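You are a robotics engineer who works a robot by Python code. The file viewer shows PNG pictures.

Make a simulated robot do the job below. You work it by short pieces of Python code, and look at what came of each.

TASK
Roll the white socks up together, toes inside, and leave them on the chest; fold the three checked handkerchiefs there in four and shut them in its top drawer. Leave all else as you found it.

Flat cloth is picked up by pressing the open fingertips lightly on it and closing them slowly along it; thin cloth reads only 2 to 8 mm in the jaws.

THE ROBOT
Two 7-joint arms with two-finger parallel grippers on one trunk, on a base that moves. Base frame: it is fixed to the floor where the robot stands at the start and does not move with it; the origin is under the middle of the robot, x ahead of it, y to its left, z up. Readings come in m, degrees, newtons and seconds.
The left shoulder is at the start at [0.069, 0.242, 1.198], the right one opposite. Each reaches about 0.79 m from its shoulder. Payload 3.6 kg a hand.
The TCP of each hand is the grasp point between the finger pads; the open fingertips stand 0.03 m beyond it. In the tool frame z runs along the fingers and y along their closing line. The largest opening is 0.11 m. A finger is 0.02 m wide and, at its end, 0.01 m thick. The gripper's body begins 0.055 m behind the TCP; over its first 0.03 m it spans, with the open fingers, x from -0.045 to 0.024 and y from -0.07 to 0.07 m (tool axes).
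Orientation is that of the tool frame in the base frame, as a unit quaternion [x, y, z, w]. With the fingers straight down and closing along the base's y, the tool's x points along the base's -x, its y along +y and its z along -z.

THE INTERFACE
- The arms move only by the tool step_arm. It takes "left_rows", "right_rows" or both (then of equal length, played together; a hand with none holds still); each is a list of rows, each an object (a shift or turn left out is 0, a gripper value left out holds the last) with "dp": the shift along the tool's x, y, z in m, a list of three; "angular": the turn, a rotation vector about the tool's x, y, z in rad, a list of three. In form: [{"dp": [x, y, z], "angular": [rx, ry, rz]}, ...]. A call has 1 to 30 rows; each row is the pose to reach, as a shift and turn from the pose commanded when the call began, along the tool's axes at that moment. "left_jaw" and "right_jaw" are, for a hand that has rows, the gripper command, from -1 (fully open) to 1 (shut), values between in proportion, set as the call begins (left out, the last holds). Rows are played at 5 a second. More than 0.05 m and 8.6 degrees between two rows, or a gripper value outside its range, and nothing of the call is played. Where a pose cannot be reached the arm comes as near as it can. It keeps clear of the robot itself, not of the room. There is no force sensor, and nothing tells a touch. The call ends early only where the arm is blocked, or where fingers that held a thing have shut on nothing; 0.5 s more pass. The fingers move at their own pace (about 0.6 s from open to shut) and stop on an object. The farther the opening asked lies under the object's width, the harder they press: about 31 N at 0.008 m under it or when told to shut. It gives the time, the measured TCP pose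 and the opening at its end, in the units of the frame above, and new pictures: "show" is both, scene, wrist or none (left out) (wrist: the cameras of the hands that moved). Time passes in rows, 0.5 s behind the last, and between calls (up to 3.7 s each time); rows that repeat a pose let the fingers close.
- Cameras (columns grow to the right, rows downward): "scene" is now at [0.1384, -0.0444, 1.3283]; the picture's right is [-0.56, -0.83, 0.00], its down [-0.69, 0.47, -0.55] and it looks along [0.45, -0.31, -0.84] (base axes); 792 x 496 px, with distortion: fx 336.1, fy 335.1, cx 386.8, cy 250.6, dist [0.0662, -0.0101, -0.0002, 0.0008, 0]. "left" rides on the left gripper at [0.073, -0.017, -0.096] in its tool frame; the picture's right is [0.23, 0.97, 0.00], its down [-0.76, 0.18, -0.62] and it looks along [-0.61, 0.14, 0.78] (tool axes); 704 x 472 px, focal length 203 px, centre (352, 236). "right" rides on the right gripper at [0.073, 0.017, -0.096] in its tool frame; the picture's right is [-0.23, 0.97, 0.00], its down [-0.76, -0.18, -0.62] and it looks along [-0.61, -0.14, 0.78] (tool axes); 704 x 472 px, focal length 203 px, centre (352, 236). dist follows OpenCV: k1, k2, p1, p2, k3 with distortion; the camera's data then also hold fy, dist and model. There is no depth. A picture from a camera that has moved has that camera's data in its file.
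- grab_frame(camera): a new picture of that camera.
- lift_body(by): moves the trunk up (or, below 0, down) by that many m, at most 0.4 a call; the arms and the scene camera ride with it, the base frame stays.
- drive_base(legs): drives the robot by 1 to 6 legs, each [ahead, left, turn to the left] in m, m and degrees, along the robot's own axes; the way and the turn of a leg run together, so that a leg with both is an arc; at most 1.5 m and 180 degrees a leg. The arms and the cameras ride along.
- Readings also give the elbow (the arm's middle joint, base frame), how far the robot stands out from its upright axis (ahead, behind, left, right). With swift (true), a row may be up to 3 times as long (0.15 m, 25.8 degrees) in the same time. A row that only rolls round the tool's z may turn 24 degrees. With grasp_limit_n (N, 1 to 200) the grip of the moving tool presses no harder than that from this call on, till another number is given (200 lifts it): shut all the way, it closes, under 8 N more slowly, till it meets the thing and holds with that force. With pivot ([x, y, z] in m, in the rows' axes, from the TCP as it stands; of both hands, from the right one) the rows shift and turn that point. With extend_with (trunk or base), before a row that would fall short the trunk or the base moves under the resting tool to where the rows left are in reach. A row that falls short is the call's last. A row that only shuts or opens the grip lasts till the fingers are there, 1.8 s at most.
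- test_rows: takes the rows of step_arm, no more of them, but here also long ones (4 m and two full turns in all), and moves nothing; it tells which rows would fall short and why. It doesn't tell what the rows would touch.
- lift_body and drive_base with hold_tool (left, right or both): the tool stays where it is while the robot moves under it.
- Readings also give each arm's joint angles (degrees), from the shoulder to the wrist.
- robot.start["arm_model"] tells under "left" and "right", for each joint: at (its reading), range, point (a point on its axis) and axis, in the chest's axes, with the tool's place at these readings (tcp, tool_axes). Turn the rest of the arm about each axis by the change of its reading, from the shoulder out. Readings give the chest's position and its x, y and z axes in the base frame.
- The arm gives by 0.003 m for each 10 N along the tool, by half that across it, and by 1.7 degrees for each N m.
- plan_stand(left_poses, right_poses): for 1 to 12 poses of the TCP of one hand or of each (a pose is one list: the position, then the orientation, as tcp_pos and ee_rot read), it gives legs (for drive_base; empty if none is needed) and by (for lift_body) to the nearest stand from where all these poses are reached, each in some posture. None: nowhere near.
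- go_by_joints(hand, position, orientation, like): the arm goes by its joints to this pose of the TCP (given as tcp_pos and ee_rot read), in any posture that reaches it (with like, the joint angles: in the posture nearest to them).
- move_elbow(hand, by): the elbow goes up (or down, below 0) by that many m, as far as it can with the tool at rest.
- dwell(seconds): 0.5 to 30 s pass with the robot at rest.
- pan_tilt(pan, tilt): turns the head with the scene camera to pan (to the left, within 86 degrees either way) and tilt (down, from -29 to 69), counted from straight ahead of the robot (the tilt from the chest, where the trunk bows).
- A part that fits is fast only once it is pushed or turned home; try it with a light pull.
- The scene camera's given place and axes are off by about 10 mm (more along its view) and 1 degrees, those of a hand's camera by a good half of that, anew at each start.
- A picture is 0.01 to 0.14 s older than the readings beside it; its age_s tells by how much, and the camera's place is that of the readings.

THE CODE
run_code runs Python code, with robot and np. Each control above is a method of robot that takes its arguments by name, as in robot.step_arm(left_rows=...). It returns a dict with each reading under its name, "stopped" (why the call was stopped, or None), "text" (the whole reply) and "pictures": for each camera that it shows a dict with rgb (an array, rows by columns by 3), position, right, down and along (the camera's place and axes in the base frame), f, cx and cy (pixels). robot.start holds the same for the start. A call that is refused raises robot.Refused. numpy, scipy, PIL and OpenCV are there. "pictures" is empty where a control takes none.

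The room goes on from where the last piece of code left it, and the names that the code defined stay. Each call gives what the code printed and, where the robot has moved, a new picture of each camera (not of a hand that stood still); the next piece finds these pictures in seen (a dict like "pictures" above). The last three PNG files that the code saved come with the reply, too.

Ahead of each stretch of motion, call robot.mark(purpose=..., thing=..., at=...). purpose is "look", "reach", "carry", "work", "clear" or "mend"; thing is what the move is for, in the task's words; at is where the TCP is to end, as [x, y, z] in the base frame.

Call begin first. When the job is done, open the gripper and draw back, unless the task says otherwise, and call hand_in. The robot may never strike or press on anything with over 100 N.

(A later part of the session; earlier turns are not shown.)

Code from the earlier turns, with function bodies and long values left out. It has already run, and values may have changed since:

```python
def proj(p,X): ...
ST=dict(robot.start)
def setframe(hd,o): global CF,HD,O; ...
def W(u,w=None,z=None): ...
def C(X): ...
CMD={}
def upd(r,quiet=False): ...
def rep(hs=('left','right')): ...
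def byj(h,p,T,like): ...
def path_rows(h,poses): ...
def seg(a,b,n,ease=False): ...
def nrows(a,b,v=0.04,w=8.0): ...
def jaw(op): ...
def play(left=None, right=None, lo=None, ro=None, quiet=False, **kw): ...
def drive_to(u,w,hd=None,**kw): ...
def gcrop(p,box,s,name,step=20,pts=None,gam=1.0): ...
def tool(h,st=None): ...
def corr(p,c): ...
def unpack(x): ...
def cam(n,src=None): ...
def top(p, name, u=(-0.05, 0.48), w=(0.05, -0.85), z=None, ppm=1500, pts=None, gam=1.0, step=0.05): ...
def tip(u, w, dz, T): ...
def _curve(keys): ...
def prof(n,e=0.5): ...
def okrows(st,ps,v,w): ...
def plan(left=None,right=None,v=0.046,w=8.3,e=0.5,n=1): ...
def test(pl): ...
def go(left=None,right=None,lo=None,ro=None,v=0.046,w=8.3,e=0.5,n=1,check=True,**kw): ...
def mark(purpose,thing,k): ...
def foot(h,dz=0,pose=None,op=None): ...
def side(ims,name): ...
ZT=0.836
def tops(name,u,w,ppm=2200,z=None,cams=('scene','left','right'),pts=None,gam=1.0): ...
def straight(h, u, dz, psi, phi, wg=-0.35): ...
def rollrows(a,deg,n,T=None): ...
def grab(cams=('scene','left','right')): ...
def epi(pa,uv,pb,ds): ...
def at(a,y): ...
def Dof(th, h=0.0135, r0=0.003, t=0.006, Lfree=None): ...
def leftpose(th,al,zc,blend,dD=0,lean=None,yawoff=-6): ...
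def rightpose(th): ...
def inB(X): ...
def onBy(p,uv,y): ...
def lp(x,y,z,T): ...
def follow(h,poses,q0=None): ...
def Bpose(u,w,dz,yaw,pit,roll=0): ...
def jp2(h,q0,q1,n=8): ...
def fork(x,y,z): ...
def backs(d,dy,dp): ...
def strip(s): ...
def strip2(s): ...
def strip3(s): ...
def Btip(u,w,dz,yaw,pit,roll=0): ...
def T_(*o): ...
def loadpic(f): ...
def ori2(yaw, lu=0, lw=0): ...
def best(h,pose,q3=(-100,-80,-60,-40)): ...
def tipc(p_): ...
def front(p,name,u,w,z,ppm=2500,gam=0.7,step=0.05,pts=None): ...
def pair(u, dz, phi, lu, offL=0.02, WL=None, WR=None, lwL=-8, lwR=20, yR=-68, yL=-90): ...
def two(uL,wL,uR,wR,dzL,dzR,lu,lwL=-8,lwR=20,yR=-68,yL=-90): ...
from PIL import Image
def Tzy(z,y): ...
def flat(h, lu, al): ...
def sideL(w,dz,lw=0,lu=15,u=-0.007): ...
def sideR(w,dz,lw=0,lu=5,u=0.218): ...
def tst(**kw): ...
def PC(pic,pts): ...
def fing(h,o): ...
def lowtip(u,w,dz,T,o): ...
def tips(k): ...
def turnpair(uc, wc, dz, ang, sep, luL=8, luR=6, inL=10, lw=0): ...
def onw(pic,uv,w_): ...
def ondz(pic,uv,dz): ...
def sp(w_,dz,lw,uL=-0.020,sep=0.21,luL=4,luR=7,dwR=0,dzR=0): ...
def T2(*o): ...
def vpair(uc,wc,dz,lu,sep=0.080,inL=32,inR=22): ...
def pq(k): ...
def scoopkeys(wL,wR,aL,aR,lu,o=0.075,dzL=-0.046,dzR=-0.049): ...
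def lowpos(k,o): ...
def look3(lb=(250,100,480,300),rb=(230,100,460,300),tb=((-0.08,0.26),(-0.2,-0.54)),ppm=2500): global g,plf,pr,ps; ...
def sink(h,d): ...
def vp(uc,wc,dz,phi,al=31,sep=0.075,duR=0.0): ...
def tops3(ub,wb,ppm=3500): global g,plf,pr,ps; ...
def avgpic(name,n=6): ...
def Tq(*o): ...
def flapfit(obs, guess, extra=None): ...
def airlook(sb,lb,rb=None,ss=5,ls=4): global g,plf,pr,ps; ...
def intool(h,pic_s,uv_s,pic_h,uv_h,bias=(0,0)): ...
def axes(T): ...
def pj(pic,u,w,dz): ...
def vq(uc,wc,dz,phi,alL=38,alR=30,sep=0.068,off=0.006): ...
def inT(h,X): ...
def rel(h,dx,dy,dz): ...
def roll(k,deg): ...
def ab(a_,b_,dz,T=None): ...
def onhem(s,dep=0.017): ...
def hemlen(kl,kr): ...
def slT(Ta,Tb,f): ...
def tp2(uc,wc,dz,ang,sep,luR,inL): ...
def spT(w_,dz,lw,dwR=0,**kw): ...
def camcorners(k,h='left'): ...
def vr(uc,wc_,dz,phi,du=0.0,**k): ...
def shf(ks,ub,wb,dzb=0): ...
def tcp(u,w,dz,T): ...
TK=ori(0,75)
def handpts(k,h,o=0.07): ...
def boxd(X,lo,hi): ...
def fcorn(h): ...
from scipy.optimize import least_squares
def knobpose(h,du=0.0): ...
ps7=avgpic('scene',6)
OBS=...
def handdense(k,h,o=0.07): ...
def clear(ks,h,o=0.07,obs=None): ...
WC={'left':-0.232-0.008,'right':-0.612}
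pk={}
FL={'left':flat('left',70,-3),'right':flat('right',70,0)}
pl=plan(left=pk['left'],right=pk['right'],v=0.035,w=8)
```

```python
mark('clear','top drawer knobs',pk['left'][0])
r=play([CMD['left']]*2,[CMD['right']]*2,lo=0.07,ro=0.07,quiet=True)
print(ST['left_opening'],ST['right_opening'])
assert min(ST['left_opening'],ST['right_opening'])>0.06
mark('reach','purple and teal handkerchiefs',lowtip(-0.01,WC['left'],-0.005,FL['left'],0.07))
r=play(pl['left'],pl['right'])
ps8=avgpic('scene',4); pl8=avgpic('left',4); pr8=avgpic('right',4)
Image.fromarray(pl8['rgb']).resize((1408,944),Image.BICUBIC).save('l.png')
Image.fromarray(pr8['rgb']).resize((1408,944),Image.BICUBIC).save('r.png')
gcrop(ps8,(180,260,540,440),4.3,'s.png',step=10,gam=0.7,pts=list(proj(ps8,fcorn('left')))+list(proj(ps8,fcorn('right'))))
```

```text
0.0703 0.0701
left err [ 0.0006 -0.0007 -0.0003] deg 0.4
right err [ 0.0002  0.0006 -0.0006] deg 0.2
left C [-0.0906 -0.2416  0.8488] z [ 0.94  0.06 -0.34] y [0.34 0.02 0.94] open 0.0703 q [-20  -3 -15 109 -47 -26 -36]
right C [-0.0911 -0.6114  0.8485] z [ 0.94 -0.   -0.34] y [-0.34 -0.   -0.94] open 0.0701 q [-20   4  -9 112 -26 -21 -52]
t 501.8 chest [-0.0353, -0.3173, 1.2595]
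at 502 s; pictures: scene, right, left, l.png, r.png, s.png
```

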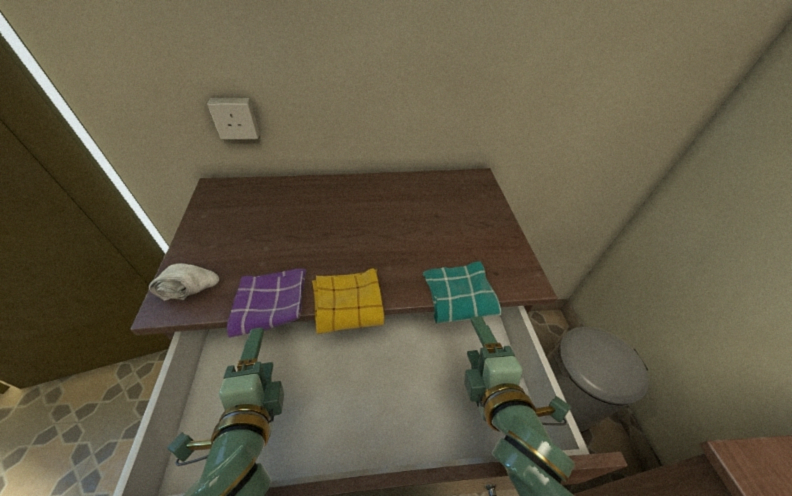

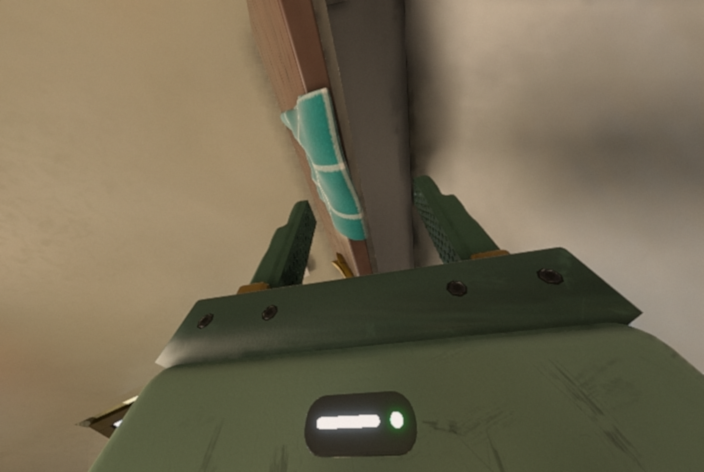

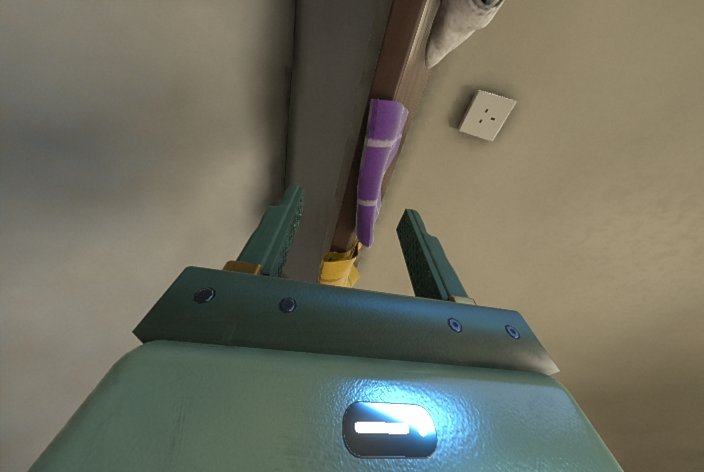

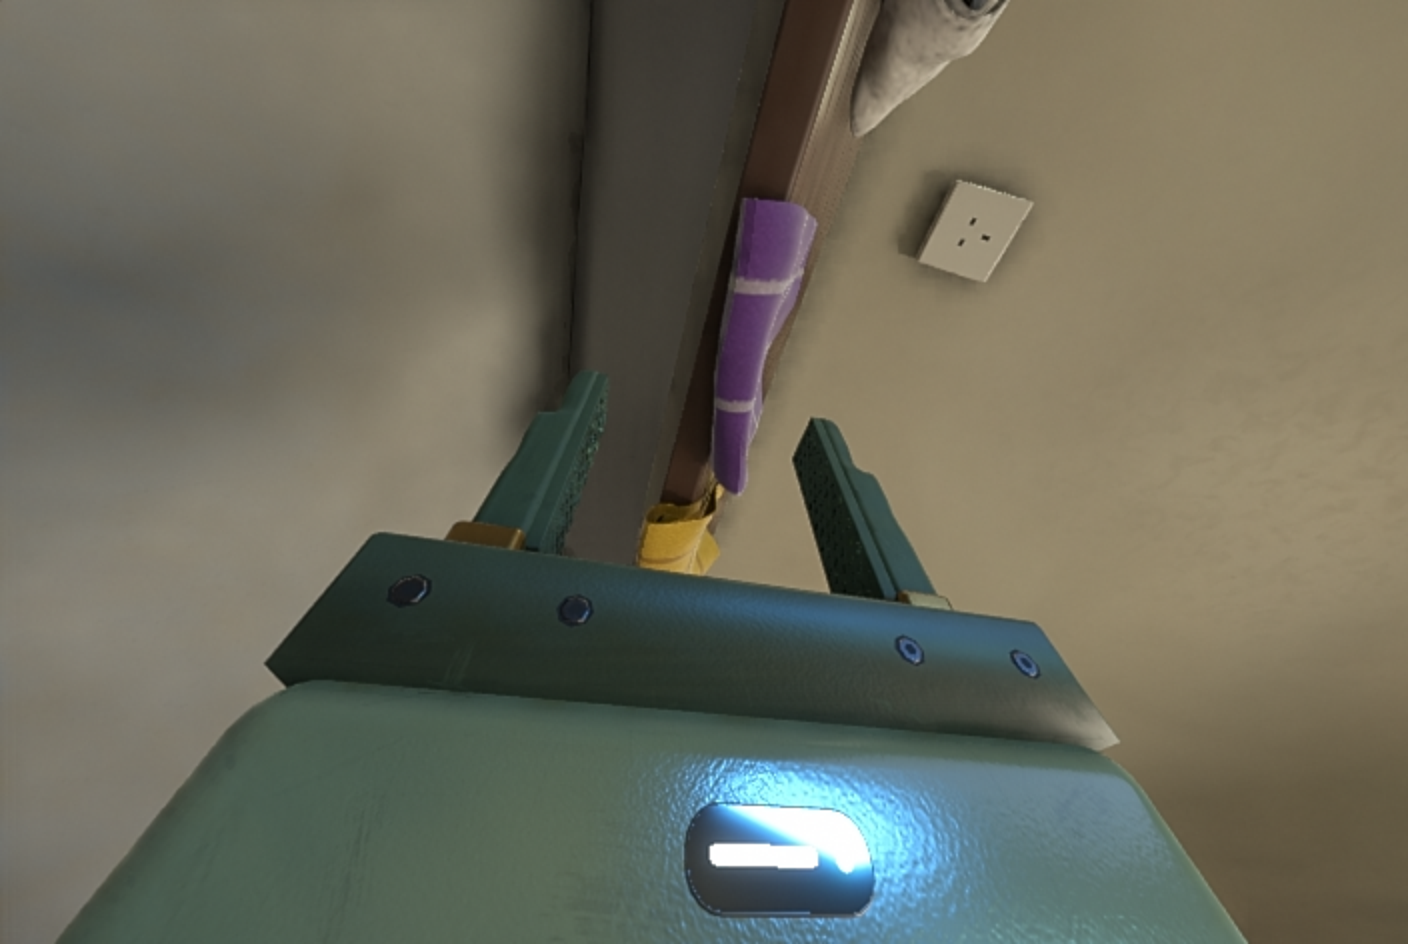

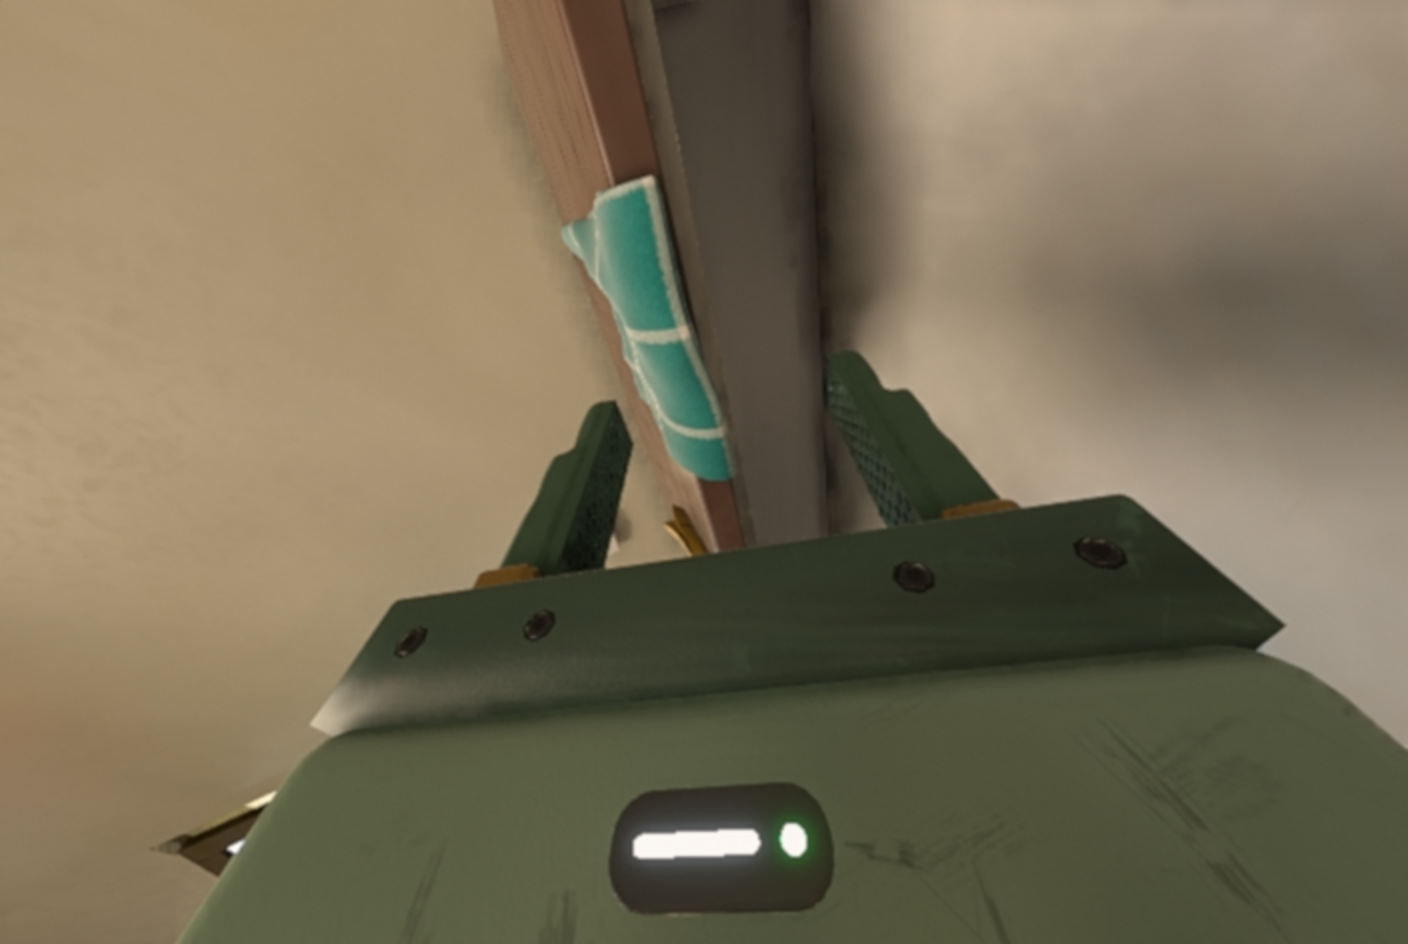

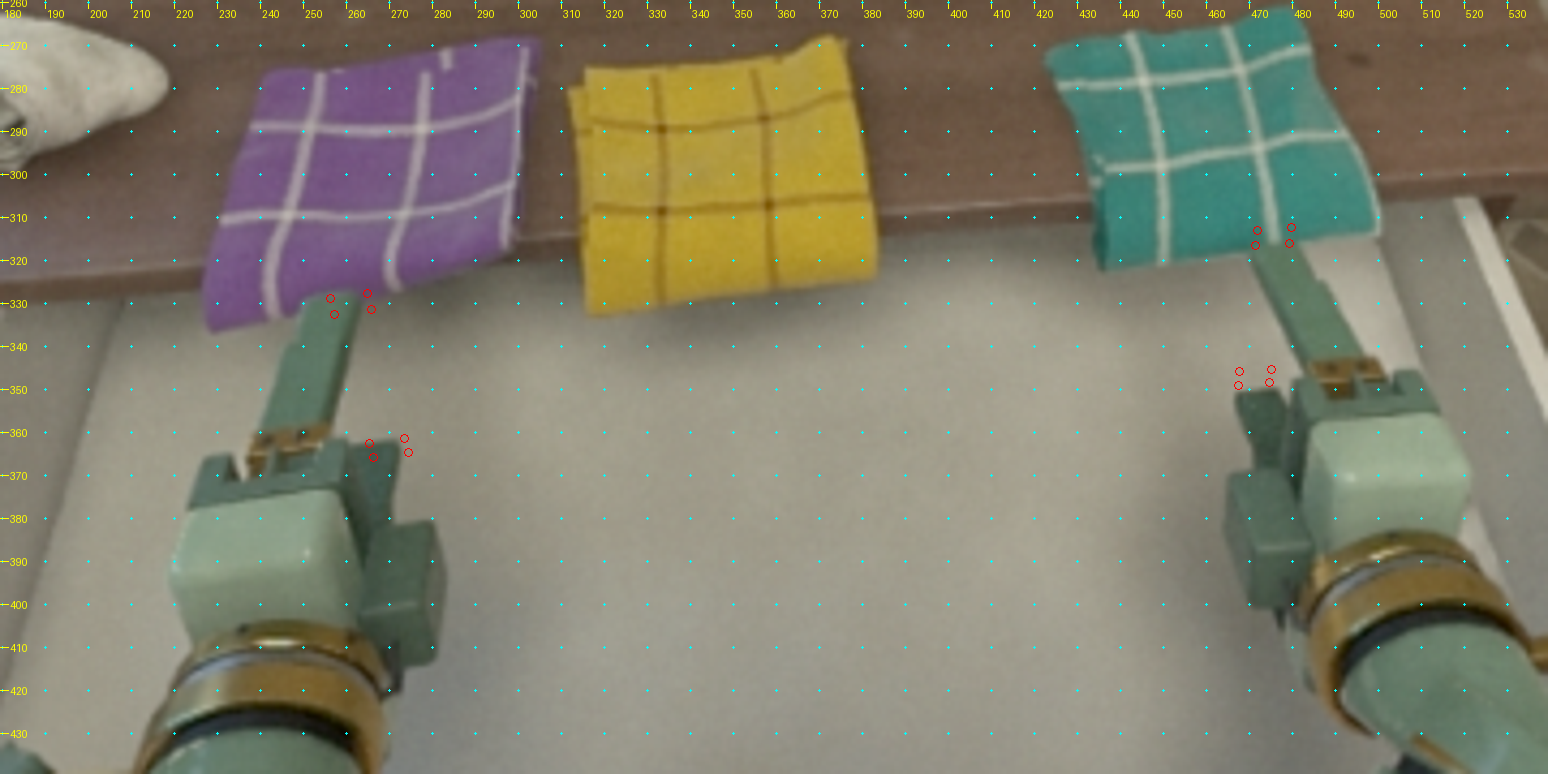

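```python
def linedist(pic,uv,A,B):
    a,b=proj(pic,np.array([A,B])); n=np.array([-(b-a)[1],(b-a)[0]]); n/=np.linalg.norm(n); return (np.array(uv)-a)@n
DF={}
for h,pic,te,be,sh in (('left',pl8,[(421,0),(393,98.5)],[(393,0),(371,95),(330,250)],(-4.2,0.3)),('right',pr8,[(281,0),(306,91.5),(350,241.5)],[(311,0),(326,86),(367.5,241.5)],(0.1,3.8))):
    F_=fcorn(h).mean(0); s0=proj(ps8,F_).ravel(); wc=WC[h]
    def res(d):
        dw=CF@d
        a=[linedist(pic,uv,W(0,wc+0.05,ZT)-dw,W(0,wc-0.05,ZT)-dw) for uv in te]+[linedist(pic,uv,W(0,wc+0.05,ZT-0.021)-dw,W(0,wc-0.05,ZT-0.021)-dw) for uv in be]
        b=proj(ps8,F_+dw).ravel()-s0-sh
        return np.r_[a,3*b]
    s=least_squares(res,np.zeros(3)); DF[h]=s.x; print(h,s.x.round(4),s.fun.round(1))
def shifted(pic,d):
    q=dict(pic); q['position']=np.array(pic['position'])+CF@d; return q
plc=shifted(pl8,DF['left']); prc=shifted(pr8,DF['right'])
# tube front points: check lines
print('purple',Tq((plc,(373,143)),(ps8,(243,333))),Tq((plc,(360,202.5)),(ps8,(271,327))),Tq((plc,(373,99.5)),(ps8,(228,336))),Tq((plc,(367,246)),(ps8,(298,316))))
print('teal',Tq((prc,(342,166)),(ps8,(475.5,317.5))),Tq((prc,(361,216)),(ps8,(450,320.5))),Tq((prc,(325,89)),(ps8,(500,314))),Tq((prc,(364,238)),(ps8,(436,322))))
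front(plc,'l.png',-0.015,(-0.12,-0.36),(-0.05,0.05),ppm=5000,gam=0.6,step=0.01)
front(prc,'r.png',-0.015,(-0.50,-0.74),(-0.05,0.05),ppm=5000,gam=0.6,step=0.01)
top(ps8,'s.png',(-0.08,0.14),(-0.12,-0.72),ZT+0.005,2500,gam=0.7,step=0.02)
```

```text
left [-0.0023  0.0056  0.0043] [ 2.8  0.9 -2.  -2.9  0.7  0.   0.4]
right [-0.0041 -0.0007 -0.0077] [ 4.1  1.3 -0.5 -0.6 -5.6 -0.6  0.   0.7]
purple (array([-0.028, -0.194, -0.001]), array([0.9, 0.4])) (array([-0.024, -0.244,  0.002]), array([0.9, 0.5])) (array([-0.028, -0.167, -0.009]), array([1. , 0.3])) (array([-0.015, -0.293,  0.021]), array([0.5, 0.3]))
teal (array([-0.03 , -0.627, -0.007]), array([0.6, 0.2])) (array([-0.03 , -0.578, -0.012]), array([0.1, 0. ])) (array([-0.024, -0.677, -0.01 ]), array([0.5, 0.2])) (array([-0.03 , -0.551, -0.01 ]), array([1.3, 0.7]))
at 502 s; pictures: l.png, r.png, s.png
```

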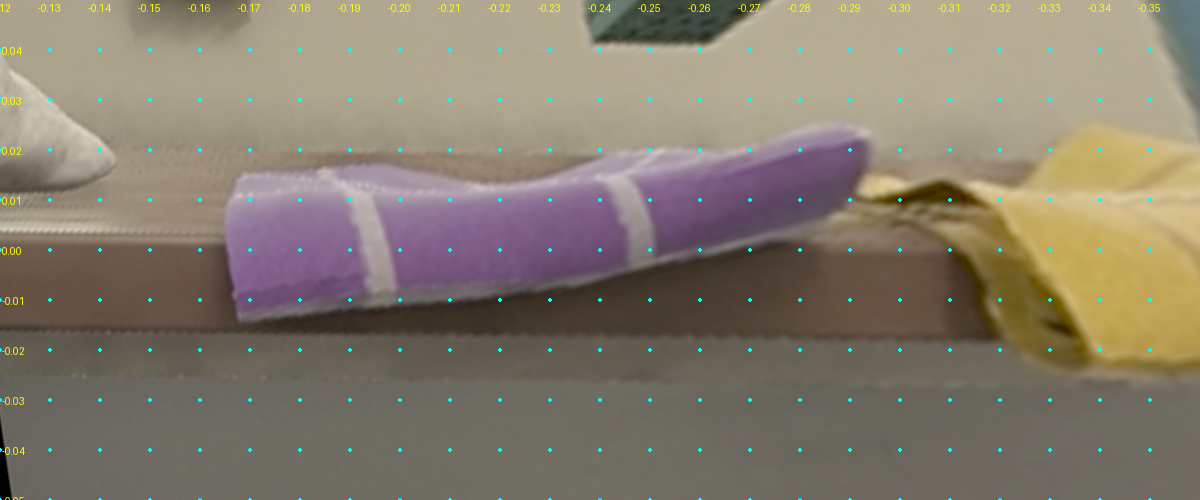

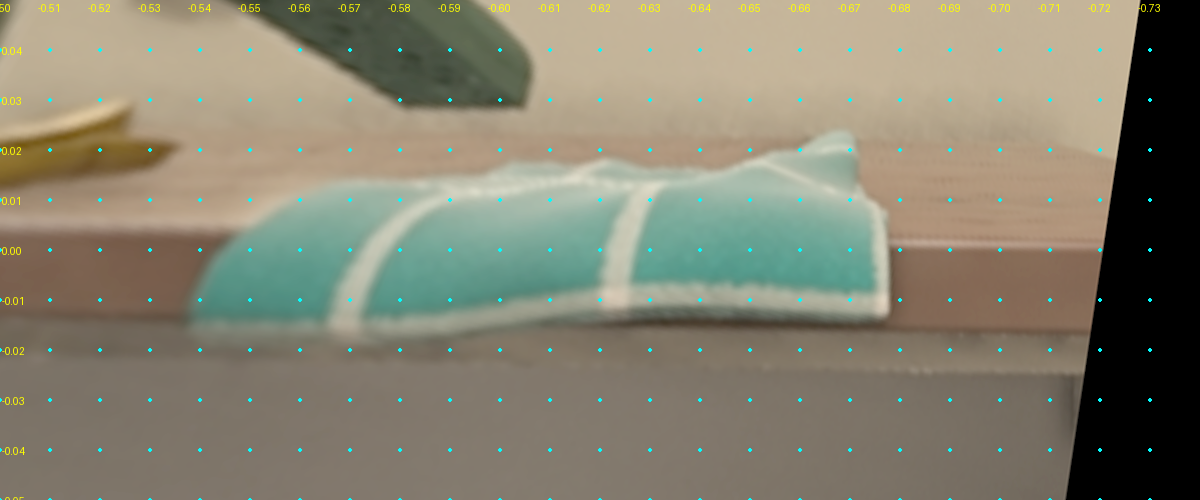

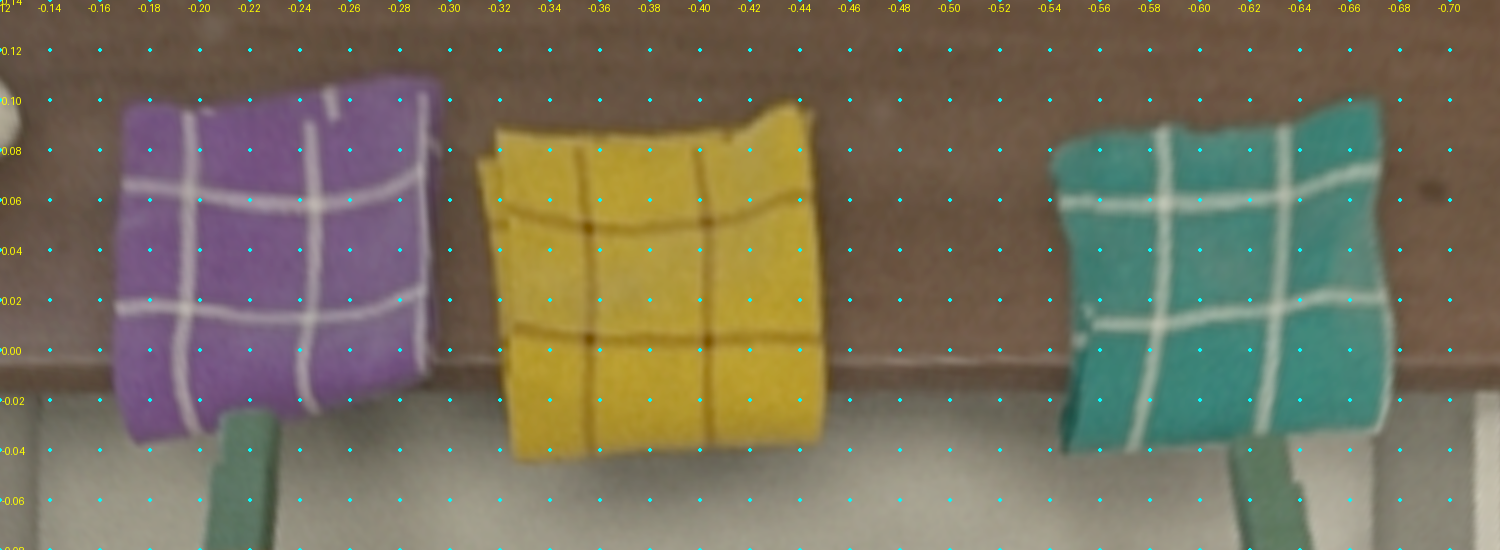

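```python
def ltrue(h,u,w,dz,T,o=0.07):
    X=np.array([u,w,dz])-DF[h]; return lowtip(X[0],X[1],X[2],T,o)
wL,wR=-0.230,-0.612
kl=[ltrue('left',u,wL,z,FL['left']) for u,z in ((-0.04,-0.027),(-0.012,-0.025),(-0.0055,-0.015),(-0.006,-0.003))]
kr=[ltrue('right',u,wR,z,FL['right']) for u,z in ((-0.04,-0.037),(-0.012,-0.034),(-0.0055,-0.021),(-0.006,-0.005))]
pl=plan(left=kl,right=kr,v=0.012); print(len(pl['left']),test(pl))
for h in pl:
    ks=[(p+CF@DF[h],T) for p,T in pl[h]]; print(h,clear(ks,h))
r=play(pl['left'],pl['right'])
pl9=avgpic('left',3); pr9=avgpic('right',3); ps9=avgpic('scene',3)
gcrop(pl9,(230,40,480,300),4,'l.png',step=20,gam=0.7)
gcrop(pr9,(230,40,480,300),4,'r.png',step=20,gam=0.7)
gcrop(ps9,(200,250,530,380),4.7,'s.png',step=20,gam=0.7)
```

```text
12 every row is in reach
left {'panel': (0.04, 0), 'wl': (0.092, 5), 'wr': (0.459, 0), 'slab': (0.005, 9), 'floor': (0.114, 4)}
right {'panel': (0.032, 0), 'wl': (0.511, 4), 'wr': (0.046, 0), 'slab': (0.006, 9), 'floor': (0.103, 0)}
left err [ 0.0006 -0.0006 -0.0009] deg 0.4
right err [ 0.001  -0.0004 -0.0016] deg 0.3
left C [-0.0193 -0.2371  0.871 ] z [ 0.94  0.06 -0.34] y [0.34 0.01 0.94] open 0.0704 q [ -6   0 -16 105 -32 -35 -40]
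right C [-0.0171 -0.6116  0.8803] z [ 0.94  0.   -0.34] y [-0.34 -0.   -0.94] open 0.0701 q [ -7   7 -11 108 -14 -33 -54]
t 504.6 chest [-0.0351, -0.3174, 1.2598]
at 505 s; pictures: scene, right, left, l.png, r.png, s.png
```

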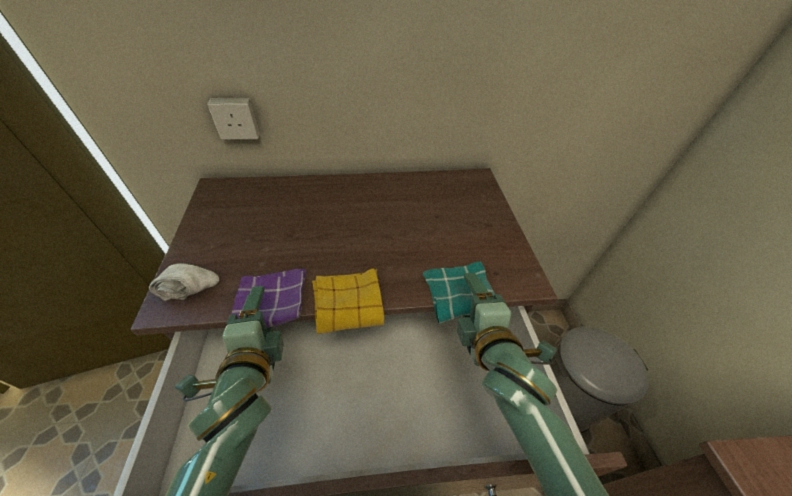

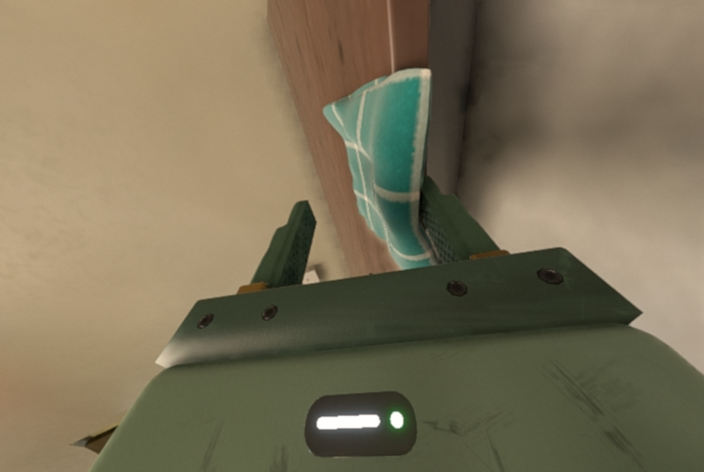

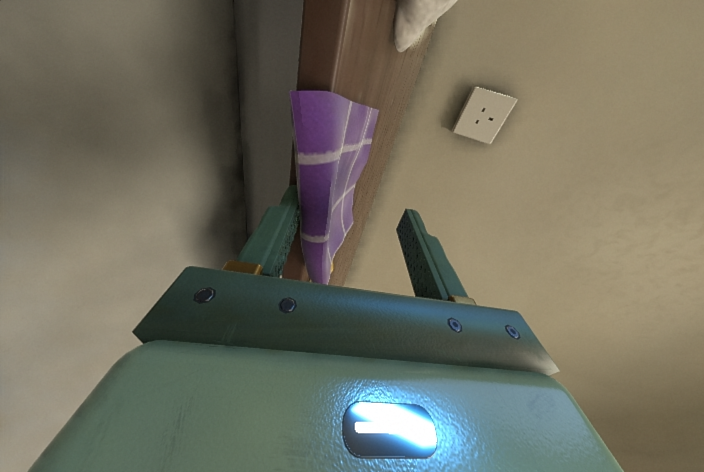

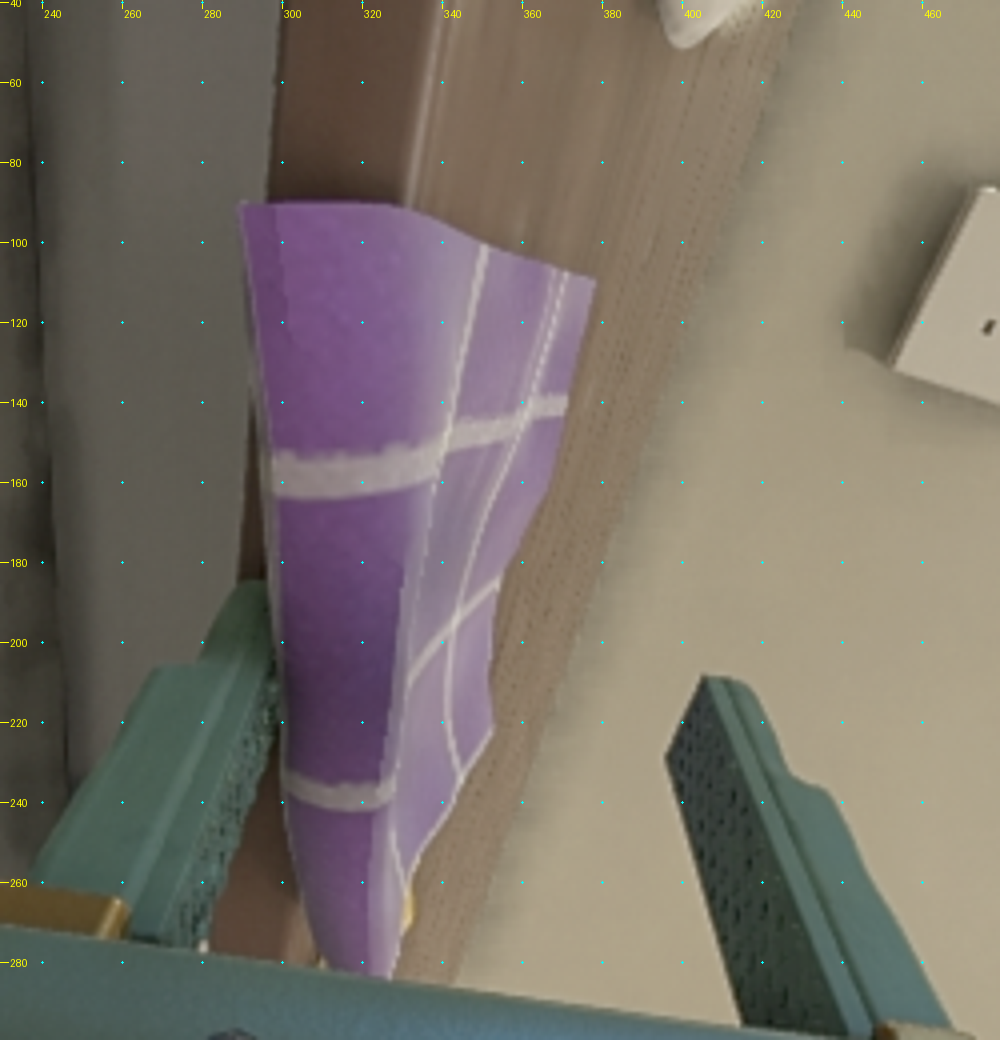

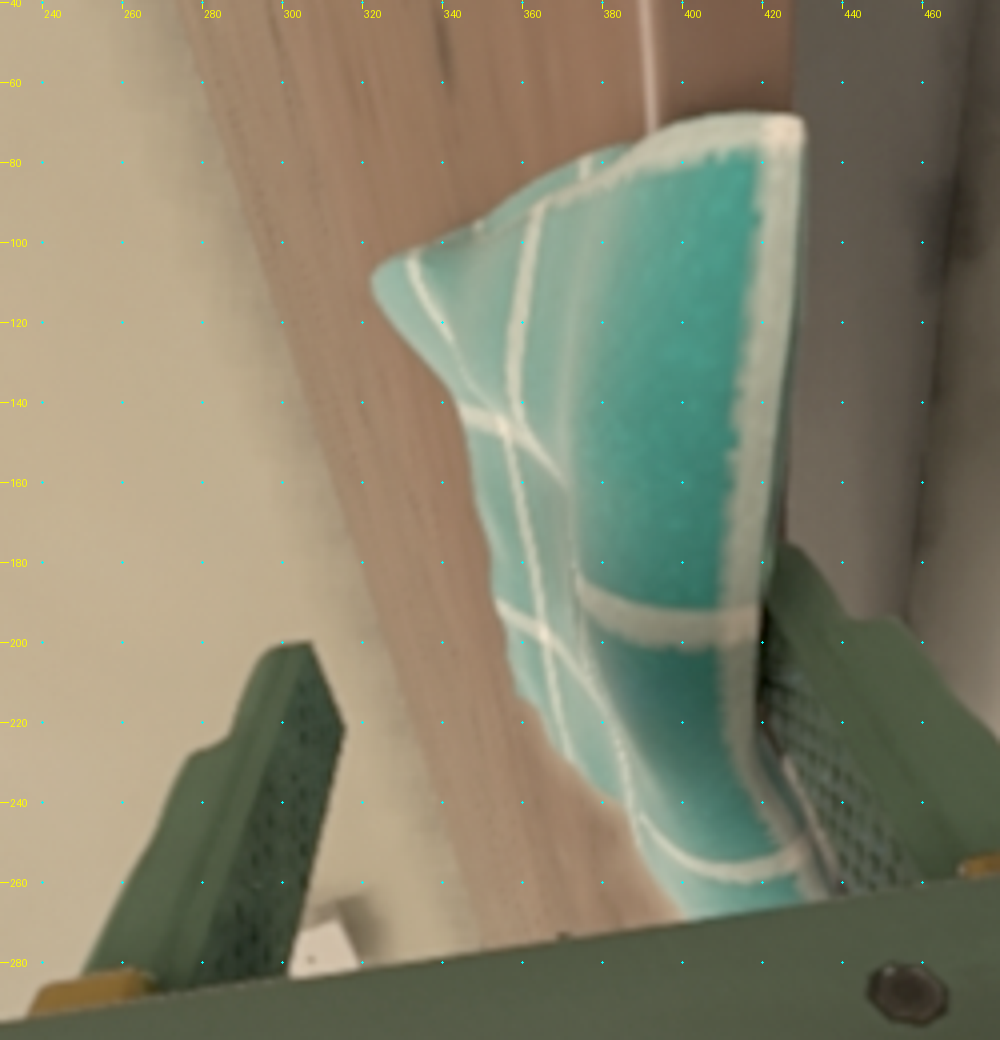

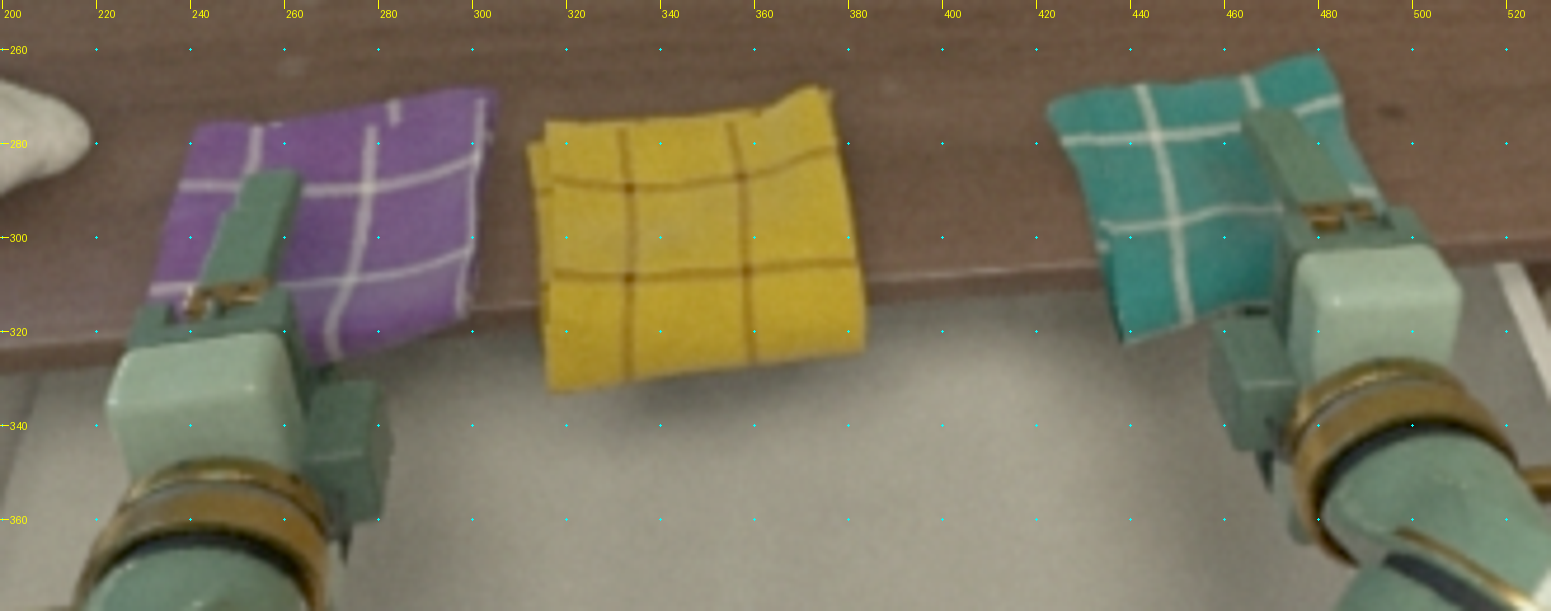

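```python
pl=plan(left=[sink('left',0.021)],right=[sink('right',0.021)],v=0.006)
r=play(pl['left']+[pl['left'][-1]]*3,pl['right']+[pl['right'][-1]]*3,lo=0.0,ro=0.0,grasp_limit_n=25)
pl9=avgpic('left',3); pr9=avgpic('right',3); ps9=avgpic('scene',3)
gcrop(pl9,(230,40,480,300),4,'l.png',step=20,gam=0.7)
gcrop(pr9,(230,40,480,300),4,'r.png',step=20,gam=0.7)
gcrop(ps9,(200,250,530,380),4.7,'s.png',step=20,gam=0.7)
print(tips(CMD['left'])+DF['left'],tips(CMD['right'])+DF['right'])
```

```text
left err [-0.0014 -0.0003 -0.0003] deg 0.2
right err [ 0.0006  0.0002 -0.0007] deg 0.2
left C [-0.0284 -0.2372  0.8518] z [ 0.94  0.05 -0.34] y [0.34 0.01 0.94] open 0.0027 q [ -8  -1 -15 102 -37 -30 -38]
right C [-0.0247 -0.6111  0.8614] z [ 0.94  0.   -0.34] y [-0.34 -0.   -0.94] open 0.0028 q [ -8   6 -11 105 -18 -28 -53]
t 506.7 chest [-0.0357, -0.3173, 1.2599]
[-0.0012 -0.2297  0.0102] [-0.0012 -0.612   0.0082]
at 507 s; pictures: scene, right, left, l.png, r.png, s.png
```

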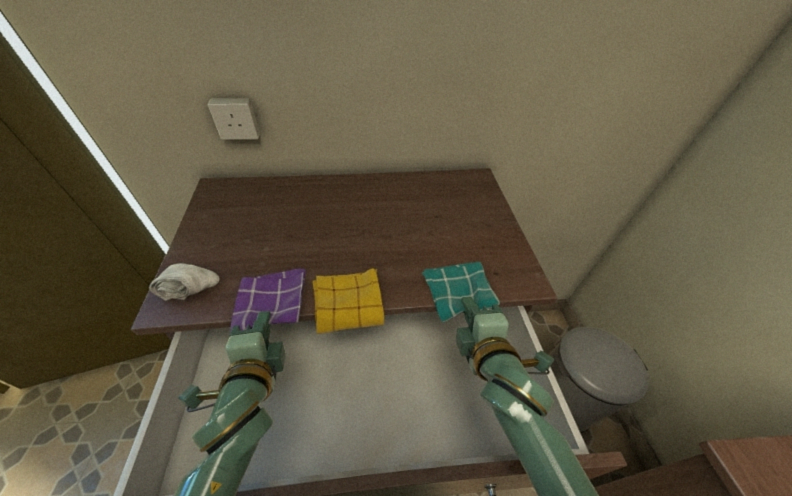

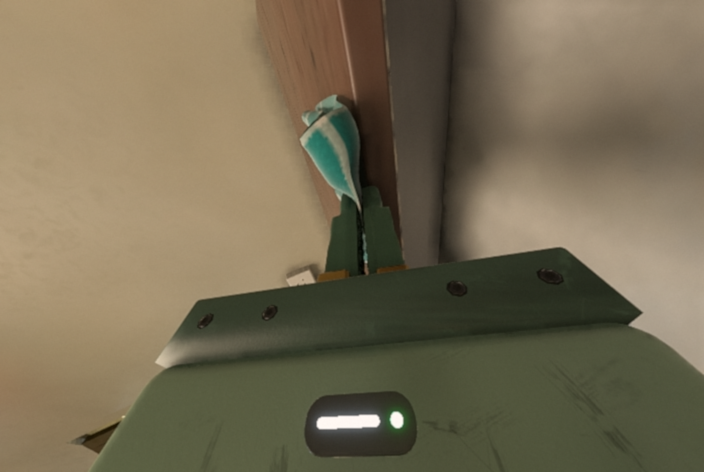

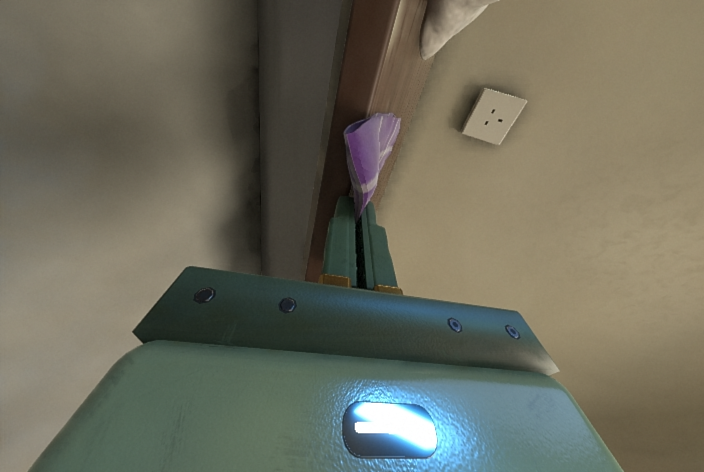

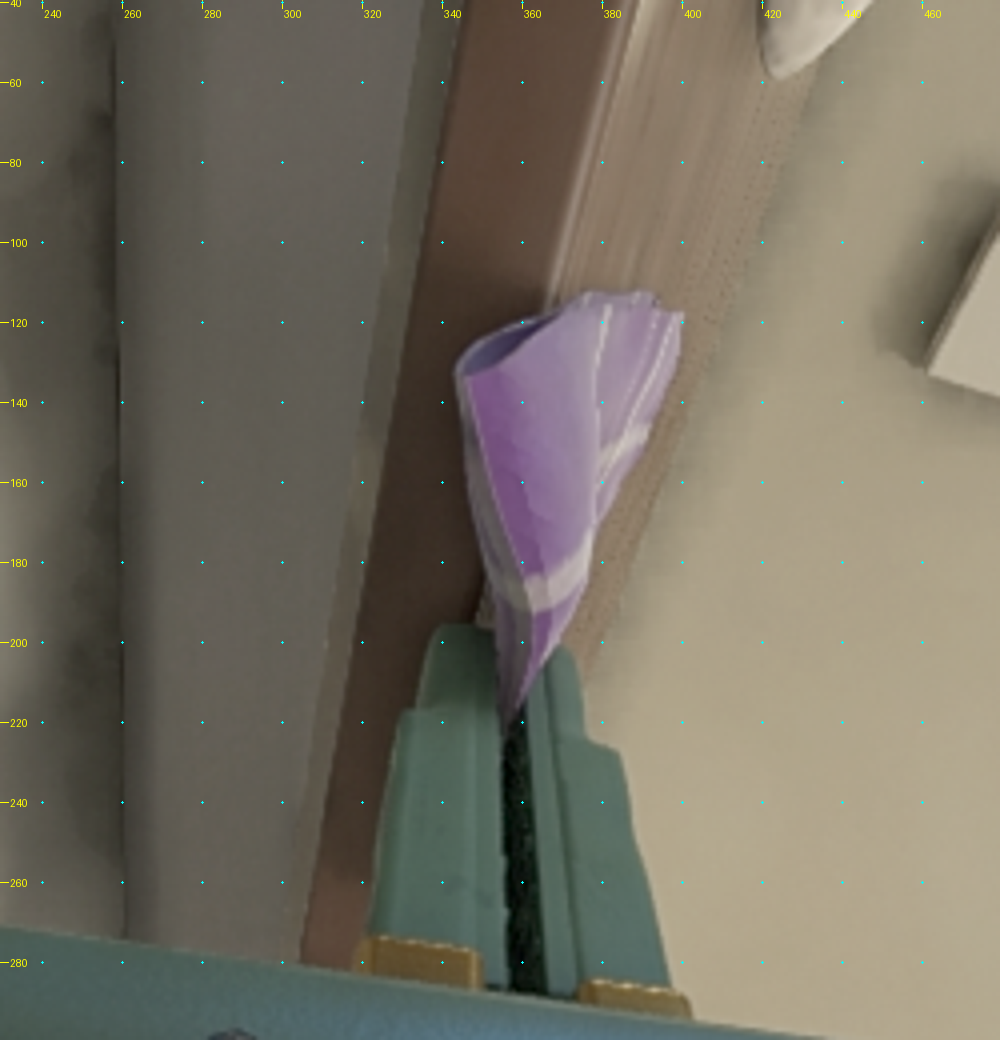

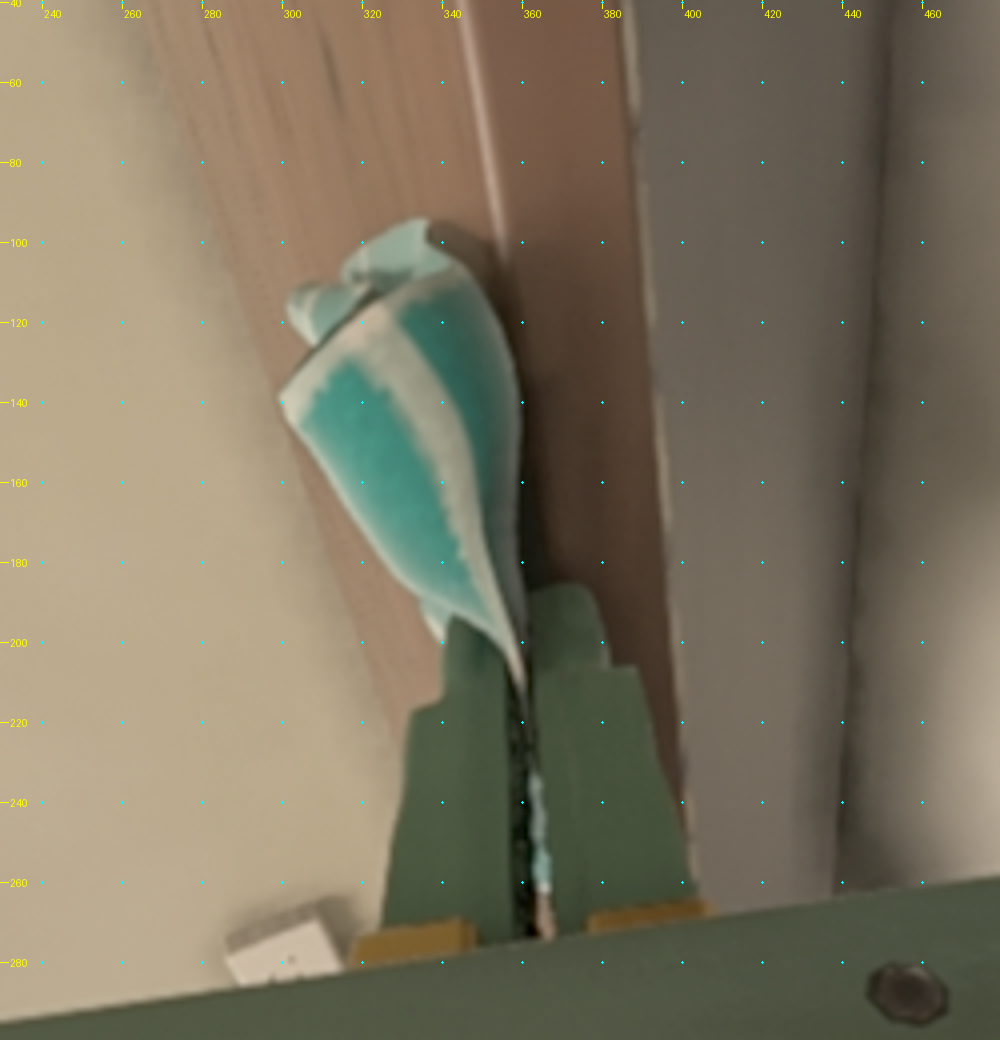

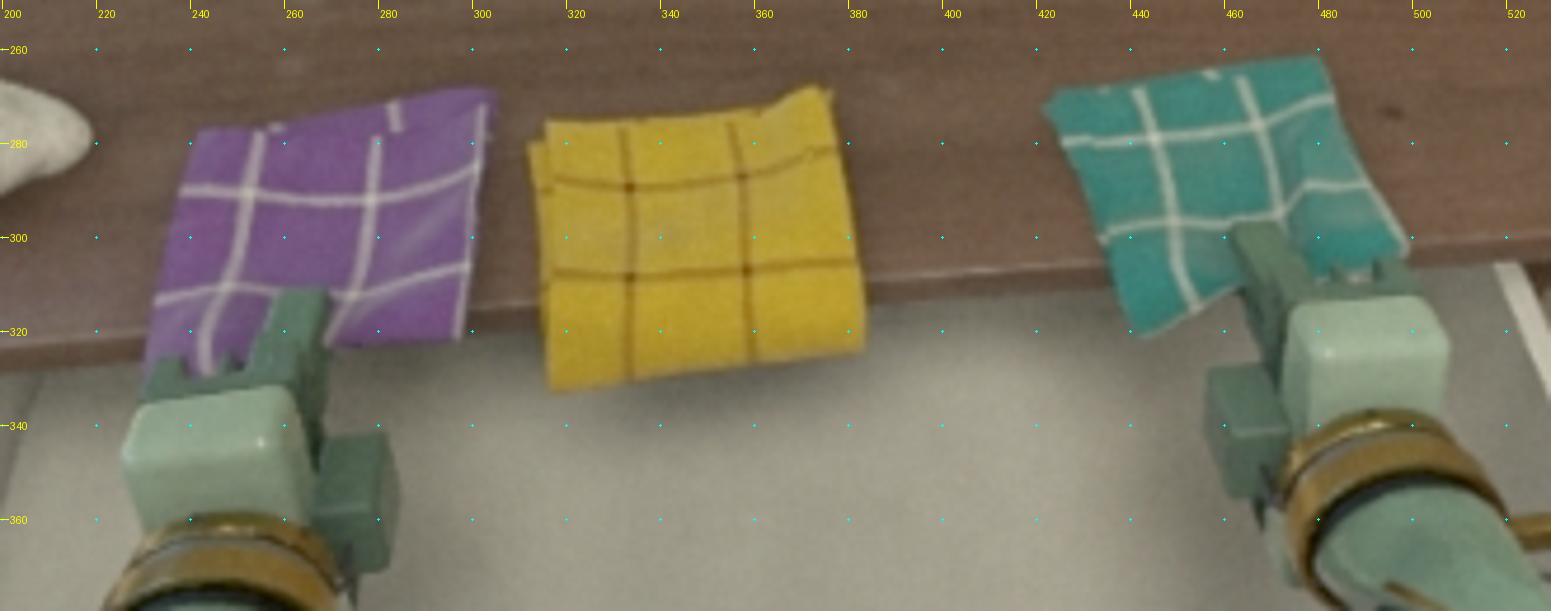

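```python
def ttrue(h,u,w,dz,T):
    X=np.array([u,w,dz])-DF[h]; return tip(X[0],X[1],X[2],T)
def mw(h,w): return w if h=='left' else -0.797-w
UT=-0.12; ZF=-0.15
def liftpath(h):
    w0=(tips(CMD[h])+DF[h])[1]; w1=mw(h,-0.125)
    return [ttrue(h,-0.014,w0,0.04,flat(h,60,-2)),ttrue(h,-0.055,w0,0.072,flat(h,42,-3)),ttrue(h,-0.105,w0+0.25*(w1-w0),0.062,flat(h,24,-15)),
            ttrue(h,UT,w0+0.7*(w1-w0),0.03,flat(h,15,-55)),ttrue(h,UT,w1,-0.005,flat(h,15,-90))]
def laypath(h):
    return [ttrue(h,UT,mw(h,-0.132),ZF+0.105,flat(h,20,-90)),ttrue(h,UT,mw(h,-0.19),ZF+0.06,flat(h,32,-90)),ttrue(h,UT,mw(h,-0.245),ZF+0.023,flat(h,42,-90))]
def outpath(h):
    return [ttrue(h,UT,mw(h,-0.28),ZF+0.035,flat(h,42,-90)),ttrue(h,UT,mw(h,-0.29),ZF+0.10,flat(h,30,-85))]
pl=plan(left=liftpath('left'),right=liftpath('right'),v=0.02,w=7)
print(len(pl['left']),test(pl))
for h in pl: print(h,clear([(p+CF@DF[h],T) for p,T in pl[h]],h,0.003))
for h in ('left','right'):
    o='right' if h=='left' else 'left'
    ks=liftpath(h)+laypath(h)+outpath(h)
    p2=plan(**{h:ks},v=0.03,w=10)
    n=len(p2[h]); m=int(n*0.65)
    p2[o]=plan(**{o:liftpath(o)},v=0.2,w=50,n=m)[o]; p2[o]+= [p2[o][-1]]*(n-len(p2[o]))
    print(h,n,test(p2)); print(clear([(p+CF@DF[h],T) for p,T in p2[h][m-3:]],h,0.02))
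```

```text
23 every row is in reach
left {'panel': (0.087, 0), 'wl': (0.068, 22), 'wr': (0.465, 0), 'slab': (0.013, 0), 'floor': (0.139, 0)}
right {'panel': (0.086, 0), 'wl': (0.513, 0), 'wr': (0.067, 22), 'slab': (0.012, 0), 'floor': (0.138, 0)}
left 40 every row is in reach
{'panel': (0.016, 9), 'wl': (0.054, 3), 'wr': (0.257, 11), 'slab': (0.072, 11), 'floor': (0.01, 10)}
right 40 every row is in reach
{'panel': (0.016, 9), 'wl': (0.257, 11), 'wr': (0.053, 3), 'slab': (0.072, 11), 'floor': (0.01, 10)}
at 507 s; pictures: scene
```

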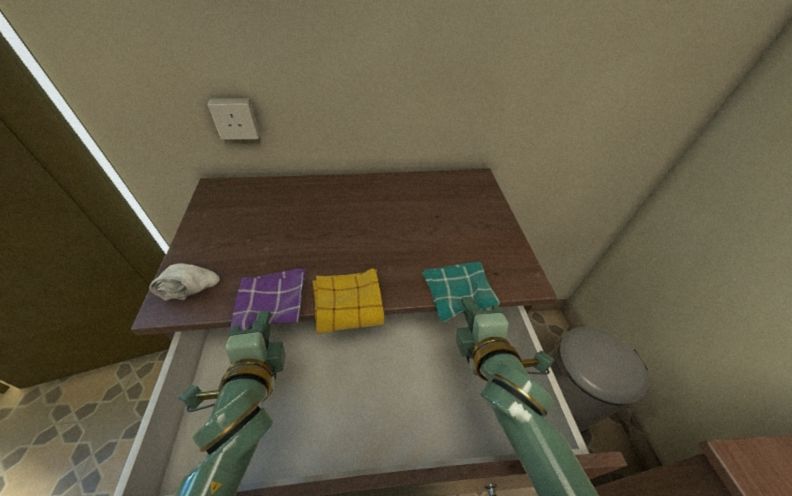

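```python
UT=-0.114
pl=plan(left=liftpath('left'),right=liftpath('right'),v=0.018,w=6.5)
t=test(pl); print(len(pl['left']),t); assert t.startswith('every row')
mark('carry','purple and teal handkerchiefs',laypath('left')[-1])
r=play(pl['left'],pl['right'])
plA=avgpic('left',4); prA=avgpic('right',4); psA=avgpic('scene',4)
Image.fromarray(plA['rgb']).resize((1408,944),Image.BICUBIC).save('l.png')
Image.fromarray(prA['rgb']).resize((1408,944),Image.BICUBIC).save('r.png')
gcrop(psA,(120,240,620,496),3.1,'s.png',step=20,gam=0.7,pts=list(proj(psA,fcorn('left')))+list(proj(psA,fcorn('right'))))
```

```text
25 every row is in reach
left err [ 0.001  -0.0001 -0.0001] deg 0.3
right err [ 0.001   0.0002 -0.0013] deg 0.3
left C [-0.1107 -0.1385  0.8556] z [-0.    0.26 -0.97] y [0.   0.97 0.26] open 0.0027 q [  34   41  -54  109   85 -131   98]
right C [-0.1089 -0.6633  0.8664] z [-0.   -0.26 -0.96] y [ 0.    0.96 -0.26] open 0.0027 q [  39   43  -59  110   89 -130  101]
t 515.6 chest [-0.0349, -0.3175, 1.2596]
at 516 s; pictures: scene, right, left, l.png, r.png, s.png
```

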